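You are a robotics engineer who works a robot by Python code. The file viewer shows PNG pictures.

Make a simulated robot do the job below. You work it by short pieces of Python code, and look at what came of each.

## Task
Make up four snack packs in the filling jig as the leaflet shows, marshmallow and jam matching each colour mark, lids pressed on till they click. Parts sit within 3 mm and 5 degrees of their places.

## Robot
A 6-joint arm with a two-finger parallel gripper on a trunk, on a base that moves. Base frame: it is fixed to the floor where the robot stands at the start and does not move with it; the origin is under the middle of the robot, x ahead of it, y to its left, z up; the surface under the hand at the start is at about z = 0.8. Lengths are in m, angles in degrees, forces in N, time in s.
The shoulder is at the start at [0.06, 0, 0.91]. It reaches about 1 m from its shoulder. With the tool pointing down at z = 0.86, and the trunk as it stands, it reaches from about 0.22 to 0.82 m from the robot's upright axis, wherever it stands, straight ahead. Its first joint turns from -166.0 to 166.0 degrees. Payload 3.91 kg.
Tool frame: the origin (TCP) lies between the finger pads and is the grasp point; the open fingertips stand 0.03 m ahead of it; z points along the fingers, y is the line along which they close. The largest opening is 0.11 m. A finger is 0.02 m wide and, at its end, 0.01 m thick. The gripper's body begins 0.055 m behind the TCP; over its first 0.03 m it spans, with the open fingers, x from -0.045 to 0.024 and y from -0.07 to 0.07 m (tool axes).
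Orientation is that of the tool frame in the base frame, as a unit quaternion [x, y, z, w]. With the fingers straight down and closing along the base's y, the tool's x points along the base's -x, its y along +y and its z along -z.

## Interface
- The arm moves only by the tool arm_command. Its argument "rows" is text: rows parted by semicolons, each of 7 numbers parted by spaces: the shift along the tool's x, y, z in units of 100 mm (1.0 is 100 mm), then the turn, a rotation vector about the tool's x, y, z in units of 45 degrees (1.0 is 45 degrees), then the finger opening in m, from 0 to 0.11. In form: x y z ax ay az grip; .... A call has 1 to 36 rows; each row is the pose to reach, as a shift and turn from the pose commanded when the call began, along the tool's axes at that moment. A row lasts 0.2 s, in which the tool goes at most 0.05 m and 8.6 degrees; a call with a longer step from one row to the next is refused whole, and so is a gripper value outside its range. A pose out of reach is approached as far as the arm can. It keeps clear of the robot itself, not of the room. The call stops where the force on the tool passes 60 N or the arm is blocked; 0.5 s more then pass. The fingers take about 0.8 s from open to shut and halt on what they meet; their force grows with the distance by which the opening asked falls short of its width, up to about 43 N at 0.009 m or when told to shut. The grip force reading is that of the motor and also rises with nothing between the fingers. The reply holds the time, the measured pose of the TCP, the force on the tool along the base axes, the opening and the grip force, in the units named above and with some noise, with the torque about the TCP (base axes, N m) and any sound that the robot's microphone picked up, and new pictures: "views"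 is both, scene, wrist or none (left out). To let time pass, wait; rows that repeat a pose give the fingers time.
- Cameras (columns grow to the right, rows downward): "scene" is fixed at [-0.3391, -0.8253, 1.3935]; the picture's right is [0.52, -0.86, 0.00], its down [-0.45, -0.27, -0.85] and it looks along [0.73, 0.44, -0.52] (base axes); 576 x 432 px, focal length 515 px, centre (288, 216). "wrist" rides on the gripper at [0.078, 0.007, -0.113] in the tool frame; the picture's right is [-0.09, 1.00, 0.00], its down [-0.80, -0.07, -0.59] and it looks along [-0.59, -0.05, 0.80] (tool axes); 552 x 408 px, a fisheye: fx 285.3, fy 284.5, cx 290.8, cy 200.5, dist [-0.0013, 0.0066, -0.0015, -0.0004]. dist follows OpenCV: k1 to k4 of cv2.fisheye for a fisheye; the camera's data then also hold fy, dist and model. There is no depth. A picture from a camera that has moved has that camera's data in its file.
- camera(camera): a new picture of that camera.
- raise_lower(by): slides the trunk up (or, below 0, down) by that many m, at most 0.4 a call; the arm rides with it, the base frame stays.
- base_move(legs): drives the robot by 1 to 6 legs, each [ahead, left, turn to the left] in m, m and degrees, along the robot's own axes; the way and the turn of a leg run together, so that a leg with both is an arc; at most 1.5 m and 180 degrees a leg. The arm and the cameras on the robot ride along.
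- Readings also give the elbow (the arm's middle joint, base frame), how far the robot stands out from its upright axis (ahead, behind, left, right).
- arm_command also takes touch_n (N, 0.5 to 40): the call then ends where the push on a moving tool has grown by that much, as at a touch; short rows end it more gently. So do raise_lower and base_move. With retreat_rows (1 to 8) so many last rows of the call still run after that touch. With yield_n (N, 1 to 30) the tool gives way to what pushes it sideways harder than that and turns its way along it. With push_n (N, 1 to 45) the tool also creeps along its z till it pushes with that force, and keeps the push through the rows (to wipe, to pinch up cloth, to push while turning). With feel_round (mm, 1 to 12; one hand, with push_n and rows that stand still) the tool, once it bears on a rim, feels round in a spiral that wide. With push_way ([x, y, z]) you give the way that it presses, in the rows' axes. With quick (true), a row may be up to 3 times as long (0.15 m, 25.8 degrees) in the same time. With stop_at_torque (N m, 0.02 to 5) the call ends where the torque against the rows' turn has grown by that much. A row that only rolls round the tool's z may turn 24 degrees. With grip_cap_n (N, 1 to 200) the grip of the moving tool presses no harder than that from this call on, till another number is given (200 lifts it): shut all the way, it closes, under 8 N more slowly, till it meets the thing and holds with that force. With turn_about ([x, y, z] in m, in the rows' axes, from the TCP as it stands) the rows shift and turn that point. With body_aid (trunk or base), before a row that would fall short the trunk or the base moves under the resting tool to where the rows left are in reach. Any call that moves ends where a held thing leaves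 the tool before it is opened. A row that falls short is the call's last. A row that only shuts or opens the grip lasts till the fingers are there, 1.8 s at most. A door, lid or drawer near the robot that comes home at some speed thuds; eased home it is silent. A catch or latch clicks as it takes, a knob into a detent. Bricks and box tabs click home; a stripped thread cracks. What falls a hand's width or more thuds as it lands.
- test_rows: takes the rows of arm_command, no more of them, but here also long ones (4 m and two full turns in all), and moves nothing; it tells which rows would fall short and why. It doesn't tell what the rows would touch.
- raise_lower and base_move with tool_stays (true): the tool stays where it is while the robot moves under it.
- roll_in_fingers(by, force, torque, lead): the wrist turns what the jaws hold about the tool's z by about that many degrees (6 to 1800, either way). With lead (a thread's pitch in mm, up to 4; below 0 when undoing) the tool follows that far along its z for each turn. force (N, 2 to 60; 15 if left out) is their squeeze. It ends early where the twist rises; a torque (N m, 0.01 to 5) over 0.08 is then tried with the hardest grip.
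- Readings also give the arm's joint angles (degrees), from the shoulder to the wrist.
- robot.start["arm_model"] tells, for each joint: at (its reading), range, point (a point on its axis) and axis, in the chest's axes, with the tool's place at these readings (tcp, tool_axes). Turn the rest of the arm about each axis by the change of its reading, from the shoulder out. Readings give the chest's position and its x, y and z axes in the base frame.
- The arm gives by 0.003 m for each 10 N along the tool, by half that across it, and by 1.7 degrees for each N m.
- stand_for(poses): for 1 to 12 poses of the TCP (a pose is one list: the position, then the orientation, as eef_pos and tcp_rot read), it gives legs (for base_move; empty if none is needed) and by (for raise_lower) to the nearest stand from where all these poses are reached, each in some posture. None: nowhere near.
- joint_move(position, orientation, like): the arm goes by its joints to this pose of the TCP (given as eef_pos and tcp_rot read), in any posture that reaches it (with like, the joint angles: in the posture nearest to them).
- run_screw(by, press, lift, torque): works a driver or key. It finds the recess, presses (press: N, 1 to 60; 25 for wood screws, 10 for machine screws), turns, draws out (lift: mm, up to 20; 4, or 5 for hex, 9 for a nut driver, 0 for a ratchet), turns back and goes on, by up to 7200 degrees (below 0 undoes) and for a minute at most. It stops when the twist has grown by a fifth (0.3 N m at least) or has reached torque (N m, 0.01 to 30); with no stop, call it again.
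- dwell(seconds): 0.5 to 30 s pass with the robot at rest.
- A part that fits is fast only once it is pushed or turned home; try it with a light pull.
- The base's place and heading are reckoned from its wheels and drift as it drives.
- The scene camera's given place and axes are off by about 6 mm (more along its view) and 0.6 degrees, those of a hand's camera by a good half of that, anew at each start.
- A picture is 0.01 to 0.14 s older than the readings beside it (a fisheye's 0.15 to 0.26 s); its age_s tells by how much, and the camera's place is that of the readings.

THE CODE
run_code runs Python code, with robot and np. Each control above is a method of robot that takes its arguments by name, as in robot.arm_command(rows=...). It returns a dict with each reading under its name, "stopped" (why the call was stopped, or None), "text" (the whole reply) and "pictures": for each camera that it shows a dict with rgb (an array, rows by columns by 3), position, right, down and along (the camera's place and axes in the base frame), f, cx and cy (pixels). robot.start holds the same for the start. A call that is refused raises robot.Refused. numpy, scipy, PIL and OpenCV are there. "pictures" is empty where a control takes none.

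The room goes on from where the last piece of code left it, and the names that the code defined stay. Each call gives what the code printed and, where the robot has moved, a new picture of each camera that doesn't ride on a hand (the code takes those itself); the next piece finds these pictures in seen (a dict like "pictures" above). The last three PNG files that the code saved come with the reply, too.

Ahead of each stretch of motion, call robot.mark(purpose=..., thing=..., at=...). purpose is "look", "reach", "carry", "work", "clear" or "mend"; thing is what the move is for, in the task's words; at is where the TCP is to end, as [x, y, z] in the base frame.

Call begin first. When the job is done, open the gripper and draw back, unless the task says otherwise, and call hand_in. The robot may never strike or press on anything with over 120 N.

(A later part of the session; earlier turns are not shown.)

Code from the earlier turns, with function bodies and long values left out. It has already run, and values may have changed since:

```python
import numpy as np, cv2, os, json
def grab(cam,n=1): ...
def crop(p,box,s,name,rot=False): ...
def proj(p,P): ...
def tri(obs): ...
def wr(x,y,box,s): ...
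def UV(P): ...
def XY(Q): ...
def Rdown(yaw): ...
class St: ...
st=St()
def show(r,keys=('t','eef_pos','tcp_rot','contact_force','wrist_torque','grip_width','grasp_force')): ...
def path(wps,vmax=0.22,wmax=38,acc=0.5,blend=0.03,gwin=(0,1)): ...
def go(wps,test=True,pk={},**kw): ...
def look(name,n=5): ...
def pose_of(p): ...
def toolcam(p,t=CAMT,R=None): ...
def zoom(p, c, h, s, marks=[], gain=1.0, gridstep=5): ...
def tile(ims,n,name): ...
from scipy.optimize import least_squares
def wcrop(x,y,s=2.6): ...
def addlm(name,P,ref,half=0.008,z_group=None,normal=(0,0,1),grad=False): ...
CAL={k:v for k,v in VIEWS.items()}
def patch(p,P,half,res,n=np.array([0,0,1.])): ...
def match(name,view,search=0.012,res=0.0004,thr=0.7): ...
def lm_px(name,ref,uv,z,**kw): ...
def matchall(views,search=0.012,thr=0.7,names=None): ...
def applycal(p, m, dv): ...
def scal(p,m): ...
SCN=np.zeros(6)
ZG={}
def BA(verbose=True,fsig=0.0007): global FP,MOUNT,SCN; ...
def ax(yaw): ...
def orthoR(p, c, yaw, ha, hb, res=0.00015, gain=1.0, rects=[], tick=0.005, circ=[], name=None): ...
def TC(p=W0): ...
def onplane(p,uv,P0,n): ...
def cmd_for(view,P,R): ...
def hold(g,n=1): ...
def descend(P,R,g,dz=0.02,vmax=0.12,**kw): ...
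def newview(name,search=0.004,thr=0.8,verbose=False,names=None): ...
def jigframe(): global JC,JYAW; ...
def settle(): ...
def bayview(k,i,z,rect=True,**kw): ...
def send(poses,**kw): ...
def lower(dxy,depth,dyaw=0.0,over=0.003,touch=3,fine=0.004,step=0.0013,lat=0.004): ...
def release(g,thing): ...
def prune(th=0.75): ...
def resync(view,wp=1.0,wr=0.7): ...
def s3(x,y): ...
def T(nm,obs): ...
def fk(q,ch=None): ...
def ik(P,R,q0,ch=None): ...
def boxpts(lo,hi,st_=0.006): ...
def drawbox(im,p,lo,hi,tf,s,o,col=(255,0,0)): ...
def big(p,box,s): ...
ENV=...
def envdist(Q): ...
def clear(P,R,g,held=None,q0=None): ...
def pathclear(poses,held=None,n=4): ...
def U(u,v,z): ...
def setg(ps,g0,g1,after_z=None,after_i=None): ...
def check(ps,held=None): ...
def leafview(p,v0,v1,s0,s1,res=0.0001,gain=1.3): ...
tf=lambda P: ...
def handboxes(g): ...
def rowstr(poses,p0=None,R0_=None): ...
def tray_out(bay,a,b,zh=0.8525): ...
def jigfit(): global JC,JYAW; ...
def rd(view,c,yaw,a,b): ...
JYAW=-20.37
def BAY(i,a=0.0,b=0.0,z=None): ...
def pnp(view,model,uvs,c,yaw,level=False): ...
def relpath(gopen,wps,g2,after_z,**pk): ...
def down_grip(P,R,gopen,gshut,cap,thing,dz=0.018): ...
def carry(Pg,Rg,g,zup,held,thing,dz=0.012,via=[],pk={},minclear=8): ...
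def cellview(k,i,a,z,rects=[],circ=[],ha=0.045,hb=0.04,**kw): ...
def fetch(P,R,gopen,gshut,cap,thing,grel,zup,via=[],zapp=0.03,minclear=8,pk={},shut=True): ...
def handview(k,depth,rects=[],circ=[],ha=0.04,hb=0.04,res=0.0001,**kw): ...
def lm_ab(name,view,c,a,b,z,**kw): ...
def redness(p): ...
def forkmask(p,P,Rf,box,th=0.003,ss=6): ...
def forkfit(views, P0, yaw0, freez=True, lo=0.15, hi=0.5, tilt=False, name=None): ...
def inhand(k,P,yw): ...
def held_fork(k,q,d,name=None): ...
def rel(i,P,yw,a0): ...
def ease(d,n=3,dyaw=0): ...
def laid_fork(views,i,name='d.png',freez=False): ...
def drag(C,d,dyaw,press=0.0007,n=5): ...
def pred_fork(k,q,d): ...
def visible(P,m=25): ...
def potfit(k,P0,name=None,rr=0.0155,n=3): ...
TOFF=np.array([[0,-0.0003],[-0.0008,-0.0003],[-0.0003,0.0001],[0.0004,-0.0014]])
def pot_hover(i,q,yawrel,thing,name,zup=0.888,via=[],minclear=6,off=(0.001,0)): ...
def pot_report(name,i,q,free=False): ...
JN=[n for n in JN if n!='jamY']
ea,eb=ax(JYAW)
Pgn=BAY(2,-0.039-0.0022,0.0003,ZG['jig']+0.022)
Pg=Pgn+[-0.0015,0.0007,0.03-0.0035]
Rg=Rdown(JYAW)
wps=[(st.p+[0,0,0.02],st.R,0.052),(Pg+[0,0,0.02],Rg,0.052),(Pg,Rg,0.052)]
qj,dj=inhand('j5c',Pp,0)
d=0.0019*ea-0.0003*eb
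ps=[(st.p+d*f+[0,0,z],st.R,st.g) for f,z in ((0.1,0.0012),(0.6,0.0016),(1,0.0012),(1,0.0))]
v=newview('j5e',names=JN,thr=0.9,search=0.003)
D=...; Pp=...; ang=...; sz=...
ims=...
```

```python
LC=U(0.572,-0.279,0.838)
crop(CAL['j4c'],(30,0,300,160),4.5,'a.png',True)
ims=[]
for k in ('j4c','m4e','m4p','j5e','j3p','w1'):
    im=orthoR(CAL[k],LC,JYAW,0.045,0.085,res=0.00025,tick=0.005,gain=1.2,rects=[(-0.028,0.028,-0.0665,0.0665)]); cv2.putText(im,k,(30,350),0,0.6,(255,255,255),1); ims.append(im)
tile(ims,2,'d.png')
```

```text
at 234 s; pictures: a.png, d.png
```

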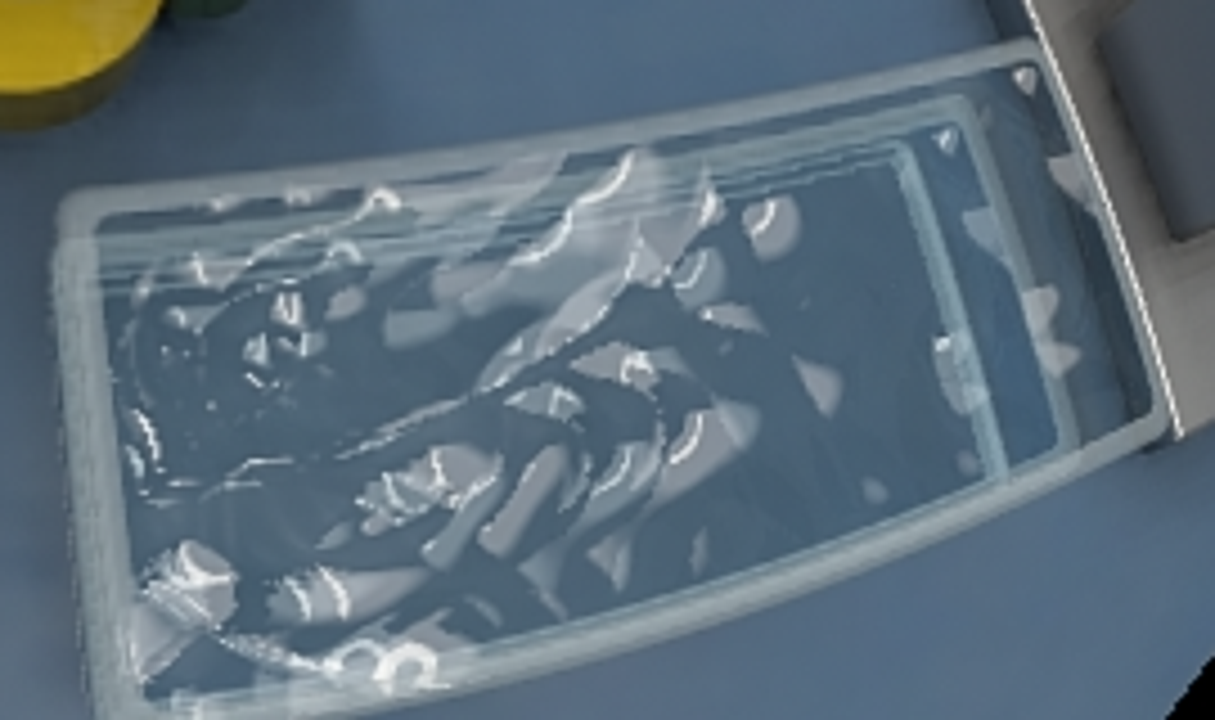

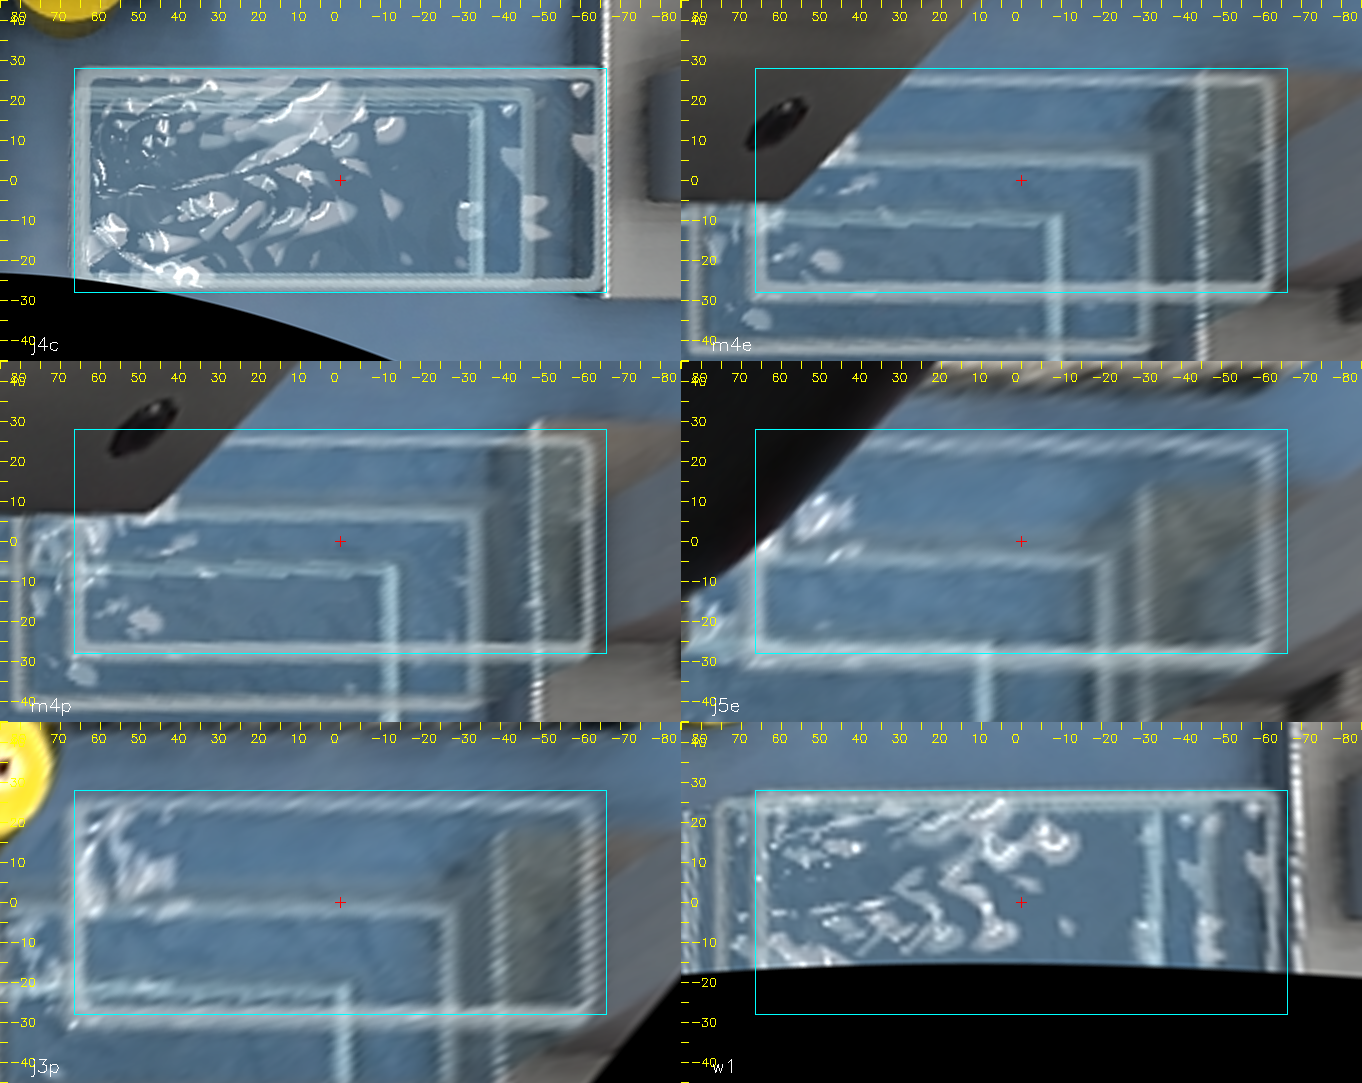

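```python
from scipy.ndimage import map_coordinates, gaussian_filter1d
def rectpts(c,yaw,hl,hw,n=(14,6),m=0.005):
    # long axis along yaw; returns points, outward normals, side index
    e1,e2=ax(yaw); P=[];N=[];Sd=[]
    for s,j in ((1,0),(-1,1)):
        for t in np.linspace(-hl+m,hl-m,n[0]): P.append(c+t*e1+s*hw*e2); N.append(s*e2); Sd.append(j)
        for t in np.linspace(-hw+m,hw-m,n[1]): P.append(c+s*hl*e1+t*e2); N.append(s*e1); Sd.append(2+j)
    return np.array(P),np.array(N),np.array(Sd)
def getv(k): return CAL[k] if isinstance(k,str) else k
def ridge(v,P,N,rng=0.003,wid=0.0024,minc=8):
    g=v['rgb'].astype(np.float32)[...,0]*0.6+v['rgb'].astype(np.float32)[...,1]*0.4
    T=np.cross(N,[0,0,1.]); s=np.arange(-rng-2*wid,rng+2*wid,0.0001)
    Q=P[:,None,None,:]+s[None,:,None,None]*N[:,None,None,:]+np.linspace(-0.003,0.003,7)[None,None,:,None]*T[:,None,None,:]
    uv=proj(v,Q); pr=map_coordinates(g,[uv[...,1],uv[...,0]],order=1,cval=0).mean(2)
    r=-gaussian_filter1d(pr,wid/0.0001/2.6,axis=1,order=2)*(wid/0.0001/2.6)**2*2
    w=np.abs(s)<=rng; i=np.argmax(np.where(w,r,-1e9),1); c=r[np.arange(len(P)),i]; d=s[i]
    ok=(c>minc)&(np.abs(d)<rng-0.00015)&(pr.min(1)>22)
    return P+d[:,None]*N,ok,c
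def lidfit(views,c,yaw,hl=0.0645,hw=0.0263,free='xyzwl',rng=(0.004,0.0025,0.002),name=None,res=0.00025,minc=8,verbose=True):
    x=np.zeros(6); c=np.array(c,float); mask=np.array([('x' in free),('y' in free),('z' in free),('w' in free),('l' in free),('l' in free)])
    def pose(x): return c+x[:3]*1e-3,yaw+x[3],hl+x[4]*1e-3,hw+x[5]*1e-3
    for rg in rng:
        P,N,Sd=rectpts(*pose(x)); obs=[]
        for k in views:
            v=getv(k); Q,ok,cc=ridge(v,P,N,rg,minc=minc); obs.append((v['position'],Q[ok]-v['position'],Sd[ok]))
        def f(y):
            xx=x.copy(); xx[mask]=y; C,yw,a,b=pose(xx); e1,e2=ax(yw); out=[]
            for o,d,sd in obs:
                t=(C[2]-o[2])/d[:,2]; X=o+d*t[:,None]-C; u,w=X@e1,X@e2
                e=np.select([sd==0,sd==1,sd==2,sd==3],[w-b,-w-b,u-a,-u-a]); out.append(e*1e3*np.minimum(1,0.16/np.linalg.norm(d,axis=1)))
            return np.r_[np.concatenate(out),y*0.02]
        s=least_squares(f,x[mask],loss='soft_l1',f_scale=0.25); x[mask]=s.x
    C,yw,a,b=pose(x)
    if verbose: print('lid',np.round(C,4),'UV',np.round(UV(C),4),'yaw rel',round(yw-JYAW,2),'half',round(a*1e3,2),round(b*1e3,2),'n',[np.bincount(o[2],minlength=4).tolist() for o in obs],'mad',round(float(np.median(np.abs(s.fun))),2))
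    if name:
        ims=[]
        for k in views[:6]:
            ims.append(orthoR(getv(k),C,yw+90,0.042,0.082,res=res,gain=1.2,rects=[(-b,b,-a,a)]))
        tile(ims,min(2,len(ims)),name)
    return C,yw,a,b
S=scal(grab('scene',8),SCN)
VM=['j4c','m4e','m4p','j3p','w1','j5e','w0','m3p']
C1=lidfit(VM,U(0.572,-0.279,0.8365),JYAW-90,name='d.png')
C2=lidfit(VM,C1[0]-[0,0,0.019],C1[1],C1[2],C1[3],name='a.png')
C3=lidfit(VM,C1[0]-[0,0,0.037],C1[1],C1[2],C1[3],name='b.png')
```

```text
lid [ 0.4409 -0.4598  0.8366] UV [ 0.5725 -0.2793  0.8366] yaw rel -89.98 half 64.23 26.26 n [[14, 10, 3, 6], [10, 14, 6, 3], [10, 14, 6, 3], [14, 13, 6, 5], [13, 0, 5, 5], [11, 14, 5, 3], [14, 14, 4, 6], [14, 14, 6, 6]] mad 0.12
lid [ 0.4407 -0.4597  0.8167] UV [ 0.5723 -0.2793  0.8167] yaw rel -90.05 half 65.47 27.54 n [[12, 10, 6, 5], [10, 14, 6, 4], [12, 14, 6, 6], [11, 14, 5, 5], [12, 0, 4, 5], [8, 14, 2, 2], [12, 14, 5, 6], [13, 14, 5, 6]] mad 0.14
lid [ 0.4397 -0.4595  0.7986] UV [ 0.5713 -0.2794  0.7986] yaw rel -90.2 half 66.63 28.0 n [[10, 9, 2, 6], [11, 14, 6, 6], [12, 14, 6, 6], [10, 14, 5, 6], [5, 0, 5, 5], [7, 14, 4, 2], [4, 13, 5, 6], [11, 14, 6, 0]] mad 0.13
at 234 s; pictures: d.png, a.png, b.png
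```

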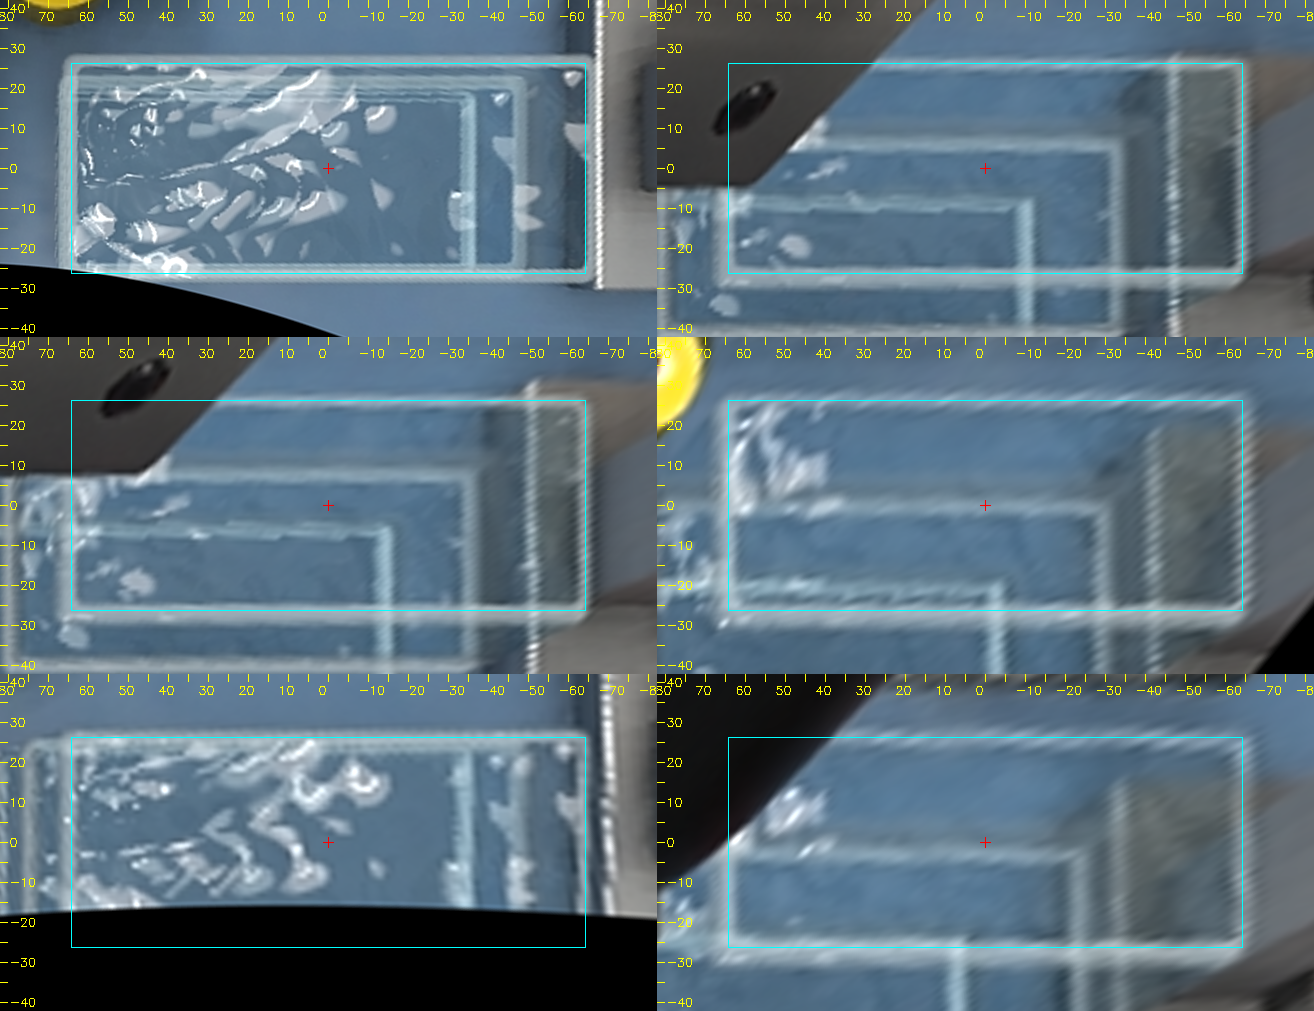

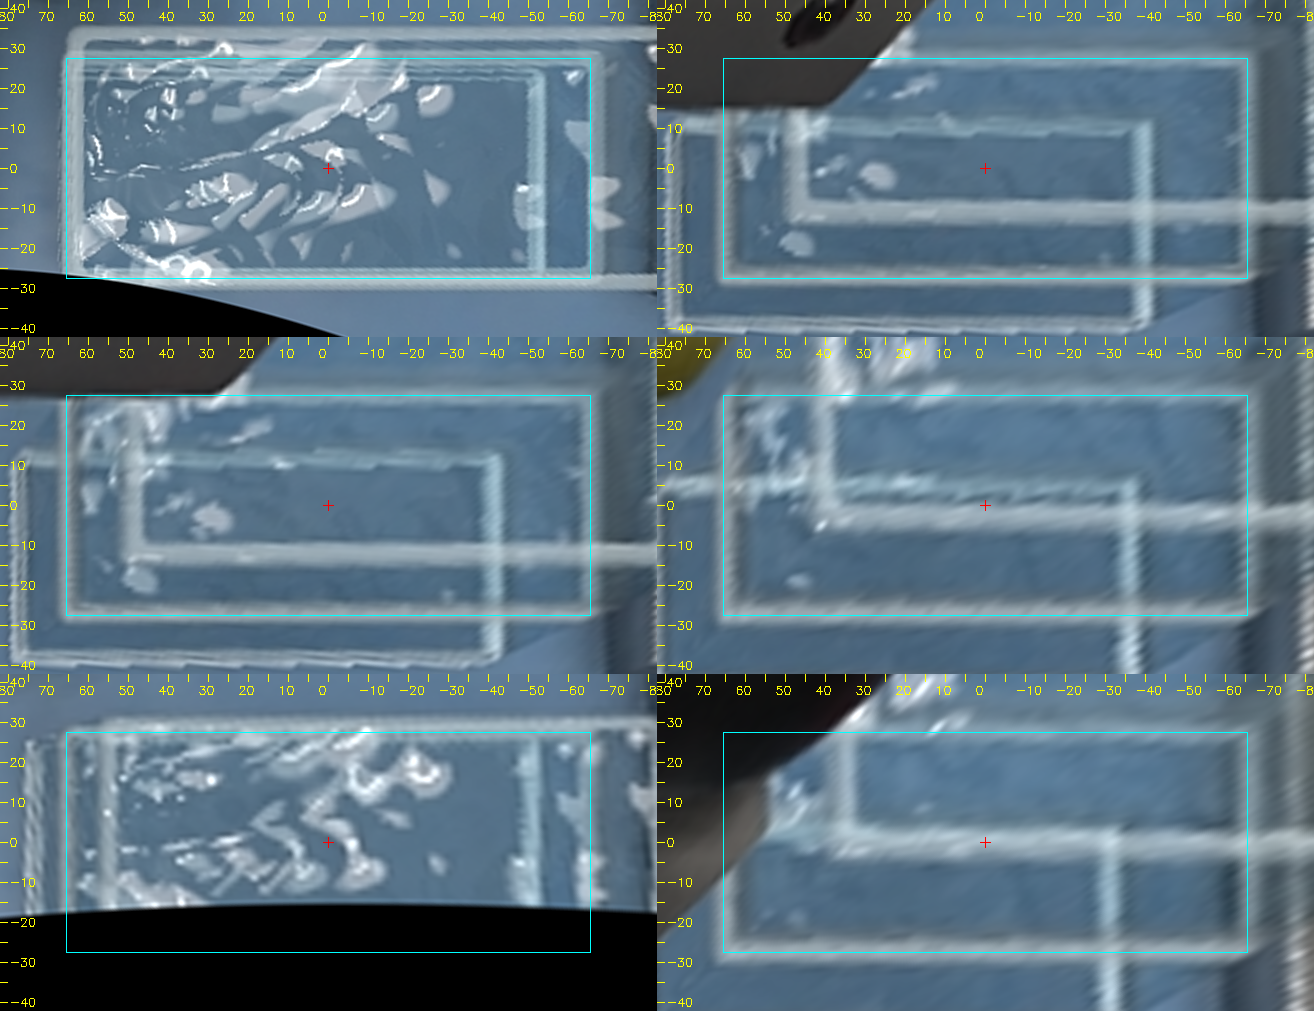

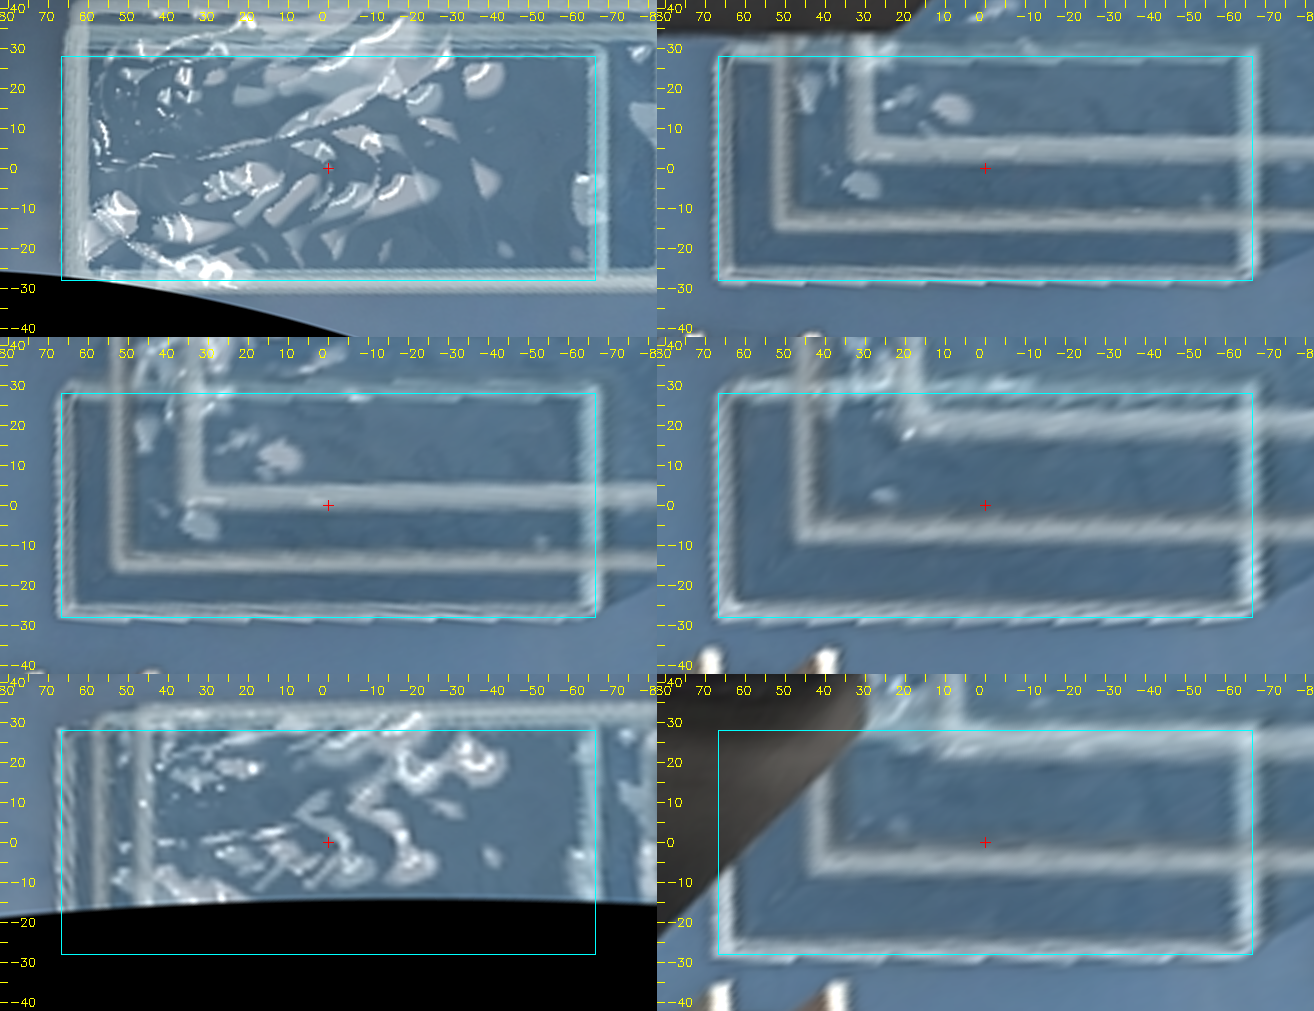

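```python
LIDM_BOX=ENV.pop('lidsM')
LM1=C1[0].copy()
Pg=LM1+[-0.0012,0.0006,0]; Pg[2]=0.8375+0.03-0.0105; Rg=Rdown(JYAW-90)
r=fetch(Pg,Rg,0.072,0.03,16,'lid',0.052,0.897,zapp=0.035,minclear=8)
look('l1c'); v=newview('l1c',names=JN,thr=0.9,search=0.003)
crop(v,(0,0,552,408),2,'w.png',True)
L=lidfit(['l1c'],LM1,JYAW-90,0.06423,0.02626,free='xyw',name='d.png'); ql,dl=inhand('l1c',L[0],L[1])
```

```text
18 rows
clearance mm: [(52, ('f-', 'red'), 17), (59, ('bump', 'plate'), 17), (59, ('f-u', 'red'), 17), (68, ('f+', 'leaf'), 17), (70, ('bump', 'postL'), 17), (73, ('bump', 'pinL'), 15)]
stopped: None | t=240.1 eef_pos=[0.4421, -0.46, 0.8588] tcp_rot=[0.822, 0.569, -0.002, -0.001] contact_force=[-0.8, -0.4, 0.4] wrist_torque=[0.0, -0.02, 0.0] grip_width=0.0575 grasp_force=12.6
    ['mean force: [0.03, -0.03, 0.29]', "joints allow a turn about the tool's z of: [100.0, -230.0]"]
    cmd [ 0.4397 -0.4592  0.857 ] meas-cmd mm [ 2.4 -0.8  1.8] rot err [-0.04  0.25 -0.17]
l1c cam-derived tcp - cmd (mm) [ 2.4  0.3 -0. ]
straw  |strawL  |strawR  |mango  |mangoL  |apple  |cNL  |cFL  |cFR  |sFR  |sFL  |sNL  |h0  |h1  |h2  |h3  |h4  |h5  |h6  |L0lt  |L0lb  |L0rt  |L0rb  |L1lt  |L1lb  |L1rt  |L1rb  |L2lt  |L2lb  |L2rt  |L2rb  |L3lt  |L3lb  |L3rt  |L3rb  |cNR  l1c:0.99 |grape  |sNR  |rkNL  l1c:0.98 |rkNR  l1c:0.99 |rkFL  l1c:0.96 |red0  l1c:0.99 |red1  l1c:0.91 |red2  |sFR2  |
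mount mm [ 5.7 -1.3 -4.2] +- [0.2 0.2 0.8] deg [ 0.49  0.12 -0.02] +- [0.03 0.04 0.04] scene [ 6.8  3.6 -3.6] [ 0.38 -0.03 -0.31] FP [0.0093 0.0302]
{'blk': (np.float64(0.8426), np.float64(0.0008)), 'jam': (np.float64(0.8167), np.float64(0.0008)), 'jig': (np.float64(0.8058), np.float64(0.0008)), 'rack': (np.float64(0.8026), np.float64(0.0008)), 'red': (np.float64(0.8135), np.float64(0.0008)), 'trayL': (np.float64(0.8261), np.float64(0.0009))}
l1c n 6 rms 0.10176882610853107 tcp [ 0.4414 -0.459   0.857 ] off mm [ 1.7  0.2 -0. ] rot [ 0.09  0.34 -0.12]
lid [ 0.4407 -0.4594  0.8366] UV [ 0.5722 -0.2789  0.8366] yaw rel -89.97 half 64.23 26.26 n [[13, 13, 0, 6]] mad 0.1
in hand mm [-0.6 -0.4 20.3] yaw 0.1
at 240 s; pictures: scene, w.png, d.png
```

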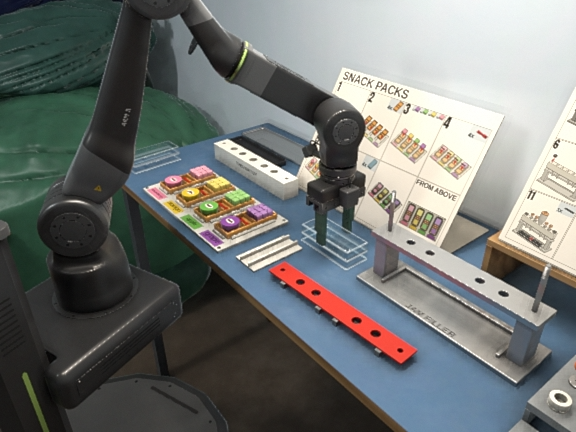

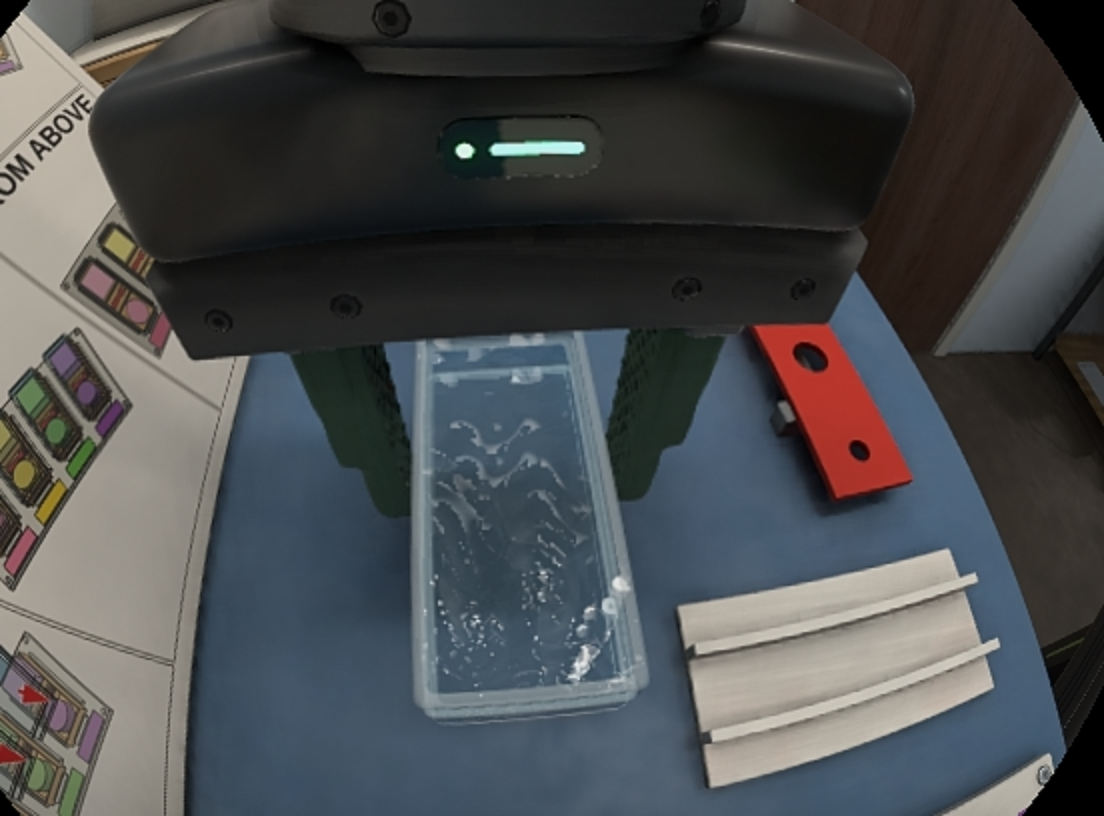

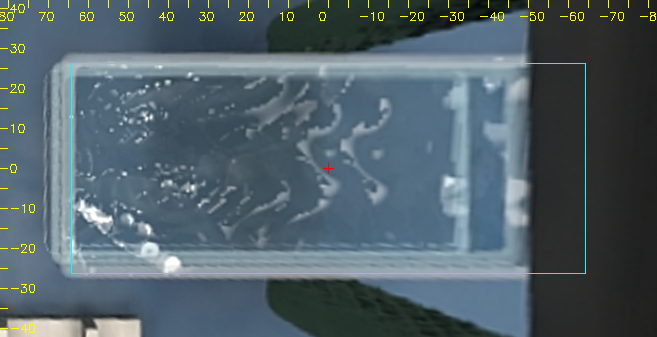

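```python
HL=((-0.068,-0.03,0.018),(0.068,0.03,0.041))
TOFF[3]=[0.0004,-0.0008]
def lid_hover(i,q,d,name,zup=0.9,off=(0.0012,-0.0006),via=[],pk={}):
    Rg=Rdown(JYAW-d); Pt=BAY(i,TOFF[i,0],TOFF[i,1],ZG['jig']+0.0356)
    Pg=Pt-Rg.apply(q); Pg[:2]-=off
    carry(Pg,Rg,0.03,zup,HL,'lid',dz=0.009,via=via,pk=pk)
    return lid_look(i,q,name)
def lid_look(i,q,name,free='xyw'):
    look(name); v=newview(name,names=JN,thr=0.9,search=0.003)
    hy=np.degrees(np.arctan2(-v['Rt'][1,0],-v['Rt'][0,0]))
    L=lidfit([name],v['tcp']+v['Rt']@q,hy,0.06423,0.02626,free=free,rng=(0.002,0.0015)); inhand(name,L[0],L[1])
    ea,eb=ax(JYAW); D=L[0]-BAY(i); P2=v['tcp']+v['Rt']@q-BAY(i)
    print('lid rel bay a %.1f b %.1f band z %.1f yaw %.2f | predicted a %.1f b %.1f'%(D@ea*1e3,D@eb*1e3,D[2]*1e3,L[1]-JYAW,P2@ea*1e3,P2@eb*1e3))
    a=orthoR(v,BAY(i,0,0,ZG['jig']+0.013),JYAW,0.078,0.04,res=0.00015,rects=[(-0.064,0.064,-0.026,0.026)])
    b=orthoR(v,BAY(i,0,0,L[0][2]),JYAW,0.078,0.04,res=0.00015,rects=[(D@ea-0.06423,D@ea+0.06423,D@eb-0.02626,D@eb+0.02626)])
    tile([a,b],2,'d.png'); return L
L=lid_hover(3,ql,dl,'l1p')
crop(CAL['l1p'],(130,0,460,250),3.5,'w.png',True)
```

```text
17 rows
clearance mm: [(35, ('held', 'fbase'), 0), (40, ('held', 'plate'), 2), (41, ('held', 'postL'), 0), (56, ('held', 'pinL'), 2), (61, ('bump', 'plate'), 0), (63, ('held', 'red'), 5)]
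stopped: None | t=244.6 eef_pos=[0.4217, -0.2608, 0.8634] tcp_rot=[0.181, 0.983, 0.0, -0.001] contact_force=[0.0, 0.2, 0.6] wrist_torque=[0.01, 0.01, 0.03] grip_width=0.0575 grasp_force=12.6
    ["joints allow a turn about the tool's z of: [170.0, -170.0]"]
    cmd [ 0.4191 -0.2603  0.8618] meas-cmd mm [ 2.6 -0.5  1.6] rot err [ 0.02  0.11 -0.27]
stopped: None | t=245.1 eef_pos=[0.4219, -0.2612, 0.8636] tcp_rot=[0.181, 0.983, 0.0, -0.001] contact_force=[-0.2, -0.2, -0.2] wrist_torque=[-0.02, -0.01, -0.01] grip_width=0.0575 grasp_force=12.9
    ['mean force: [0.06, -0.6, -0.23]']
l1p cam-derived tcp - cmd (mm) [ 1.3 -0.3  2.1]
straw  |strawL  |strawR  |mango  l1p:0.94 |mangoL  |apple  |cNL  |cFL  |cFR  |sFR  |sFL  |sNL  |h0  |h1  l1p:0.97 |h2  l1p:0.98 |h3  |h4  |h5  |h6  |L0lt  |L0lb  |L0rt  |L0rb  |L1lt  l1p:0.97 |L1lb  l1p:0.92 |L1rt  l1p:0.98 |L1rb  l1p:0.98 |L2lt  l1p:0.99 |L2lb  |L2rt  l1p:0.99 |L2rb  |L3lt  l1p:0.99 |L3lb  |L3rt  l1p:0.99 |L3rb  |cNR  l1p:0.94 |grape  |sNR  |rkNL  l1p:0.95 |rkNR  l1p:0.99 |rkFL  l1p:0.98 |red0  l1p:0.99 |red1  l1p:0.91 |red2  l1p:0.92 |sFR2  |
mount mm [ 5.7 -1.3 -4.2] +- [0.2 0.2 0.7] deg [ 0.49  0.12 -0.02] +- [0.03 0.04 0.04] scene [ 6.7  3.7 -3.5] [ 0.38 -0.03 -0.32] FP [0.0093 0.0302]
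{'blk': (np.float64(0.8427), np.float64(0.0008)), 'jam': (np.float64(0.8167), np.float64(0.0008)), 'jig': (np.float64(0.8059), np.float64(0.0008)), 'rack': (np.float64(0.8026), np.float64(0.0008)), 'red': (np.float64(0.8135), np.float64(0.0008)), 'trayL': (np.float64(0.8261), np.float64(0.0009))}
l1p n 18 rms 0.2802359461977718 tcp [ 0.4208 -0.2609  0.8629] off mm [ 1.6 -0.6  1.1] rot [-0.04  0.14 -0.31]
lid [ 0.4199 -0.2611  0.8426] UV [ 0.4842 -0.1     0.8426] yaw rel -0.12 half 64.23 26.26 n [[13, 7, 0, 6]] mad 0.19
in hand mm [ 0.7 -0.4 20.3] yaw 0.3
lid rel bay a -0.5 b -0.7 band z 36.7 yaw -0.12 | predicted a 0.8 b -0.7
at 245 s; pictures: scene, d.png, w.png
```

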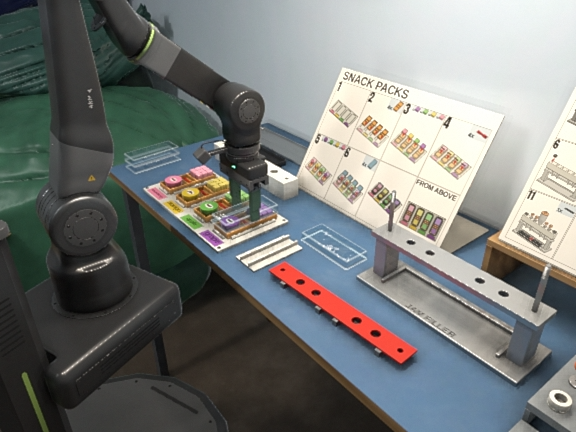

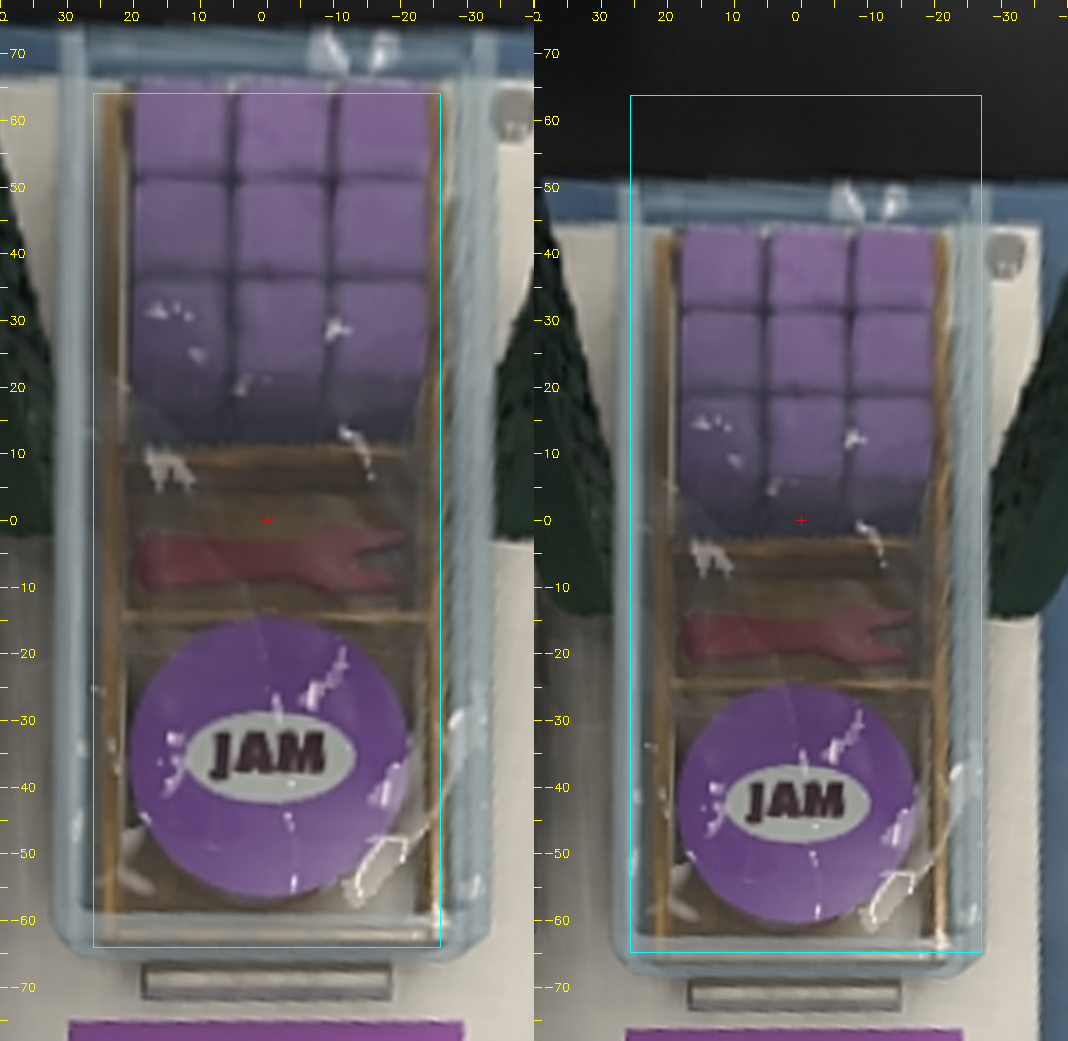

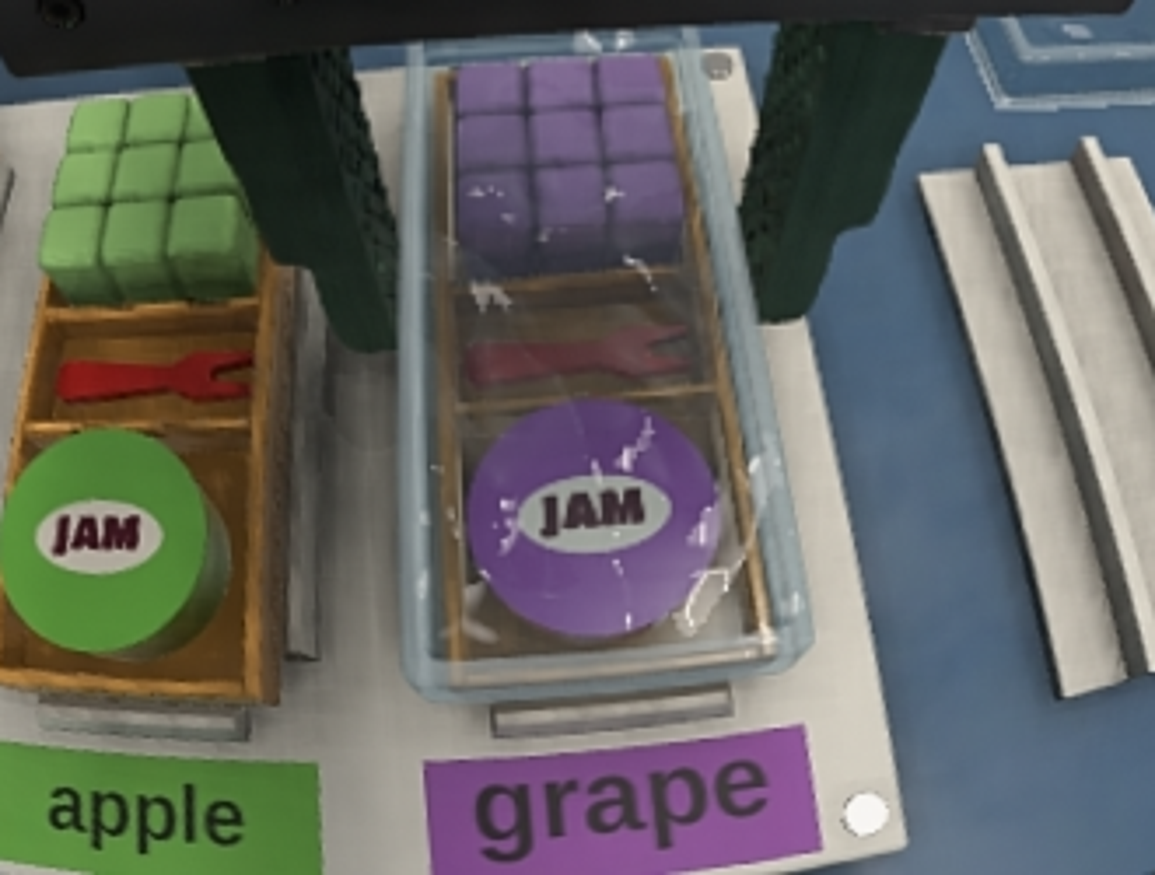

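```python
ea,eb=ax(JYAW); dxy=-0.0003*ea-0.0004*eb
robot.mark(purpose='carry',thing='lid',at=[float(x) for x in st.p+dxy-[0,0,0.009]])
z0=st.p[2]; r=lower(dxy,0.011,dyaw=0.15,touch=4,fine=0.008,lat=0.0025)
print('sank',(z0-st.p[2])*1e3); print(r['text'])
L=lid_look(3,ql,'l1e')
```

```text
stopped: stopped in row 9: the force on the tool changed by as much as was asked; the commanded pose now lies on the row's line, as far along as the tool got | t=247.3 eef_pos=[0.4208, -0.2609, 0.856] tcp_rot=[0.177, 0.984, 0.0, -0.001] contact_force=[-0.4, 0.2, 1.4] wrist_torque=[-0.01, -0.04, -0.03] grip_width=0.0575 grasp_force=13.1
    ["joints allow a turn about the tool's z of: [170.0, -170.0]", 'heard: snap', "stopped in row 9: the force on the tool changed by as much as was asked; the commanded pose now lies on the row's line, as far along as the tool got"]
    cmd [ 0.4187 -0.2606  0.8544] meas-cmd mm [ 2.1 -0.3  1.6] rot err [0.02 0.11 0.05]
sank 7.399999999999962
t: 247.3
eef_pos: [0.4208, -0.2609, 0.856]
tcp_rot: [0.177, 0.984, 0.0, -0.001]
contact_force: [-0.4, 0.2, 1.4]
wrist_torque: [-0.01, -0.04, -0.03]
grip_width: 0.0575
grasp_force: 13.1
joint angles: [24.3, 17.1, 0.0, 114.1, 0.0, 48.9, -4.0]
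elbow: [0.2316, -0.1052, 1.335]
joints allow a turn about the tool's z of: [170.0, -170.0]
trunk travel left (down, up): [-0.325, 0.215]
robot x, y, heading: [0.1005, -0.0693, -0.2]
stands out: [0.406, 0.28, 0.28, 0.28]
chest position: [0.0997, -0.0702, 0.9108]
chest axes: [[1.0, -0.002, -0.0002], [0.002, 1.0, 0.0004], [0.0002, -0.0004, 1.0]]
heard: snap
stopped in row 9: the force on the tool changed by as much as was asked; the commanded pose now lies on the row's line, as far along as the tool got
l1e cam-derived tcp - cmd (mm) [ 1.1 -0.6  0.8]
straw  |strawL  |strawR  |mango  l1e:0.94 |mangoL  |apple  |cNL  |cFL  |cFR  |sFR  |sFL  |sNL  |h0  |h1  |h2  l1e:0.98 |h3  |h4  |h5  |h6  |L0lt  |L0lb  |L0rt  |L0rb  |L1lt  |L1lb  |L1rt  l1e:0.98 |L1rb  l1e:0.98 |L2lt  l1e:0.99 |L2lb  l1e:0.97 |L2rt  l1e:0.99 |L2rb  |L3lt  l1e:0.99 |L3lb  |L3rt  l1e:0.99 |L3rb  |cNR  |grape  |sNR  |rkNL  l1e:0.94 |rkNR  l1e:0.99 |rkFL  l1e:0.99 |red0  l1e:0.99 |red1  l1e:0.91 |red2  |sFR2  |
mount mm [ 5.7 -1.3 -4.2] +- [0.2 0.2 0.7] deg [ 0.49  0.12 -0.01] +- [0.03 0.04 0.04] scene [ 6.7  3.7 -3.5] [ 0.38 -0.03 -0.32] FP [0.0093 0.0302]
{'blk': (np.float64(0.8427), np.float64(0.0008)), 'jam': (np.float64(0.8167), np.float64(0.0008)), 'jig': (np.float64(0.8059), np.float64(0.0008)), 'rack': (np.float64(0.8026), np.float64(0.0008)), 'red': (np.float64(0.8135), np.float64(0.0008)), 'trayL': (np.float64(0.8261), np.float64(0.0009))}
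l1e n 14 rms 0.10896229541024445 tcp [ 0.4198 -0.2611  0.855 ] off mm [ 1.1 -0.5  0.6] rot [0.03 0.15 0.07]
lid [ 0.4197 -0.2613  0.8346] UV [ 0.4841 -0.1003  0.8346] yaw rel -0.49 half 64.23 26.26 n [[12, 8, 0, 6]] mad 0.26
in hand mm [-0.  -0.2 20.3] yaw -0.6
lid rel bay a -0.6 b -1.0 band z 28.8 yaw -0.49 | predicted a -0.1 b -1.2
at 247 s; pictures: scene, d.png
```

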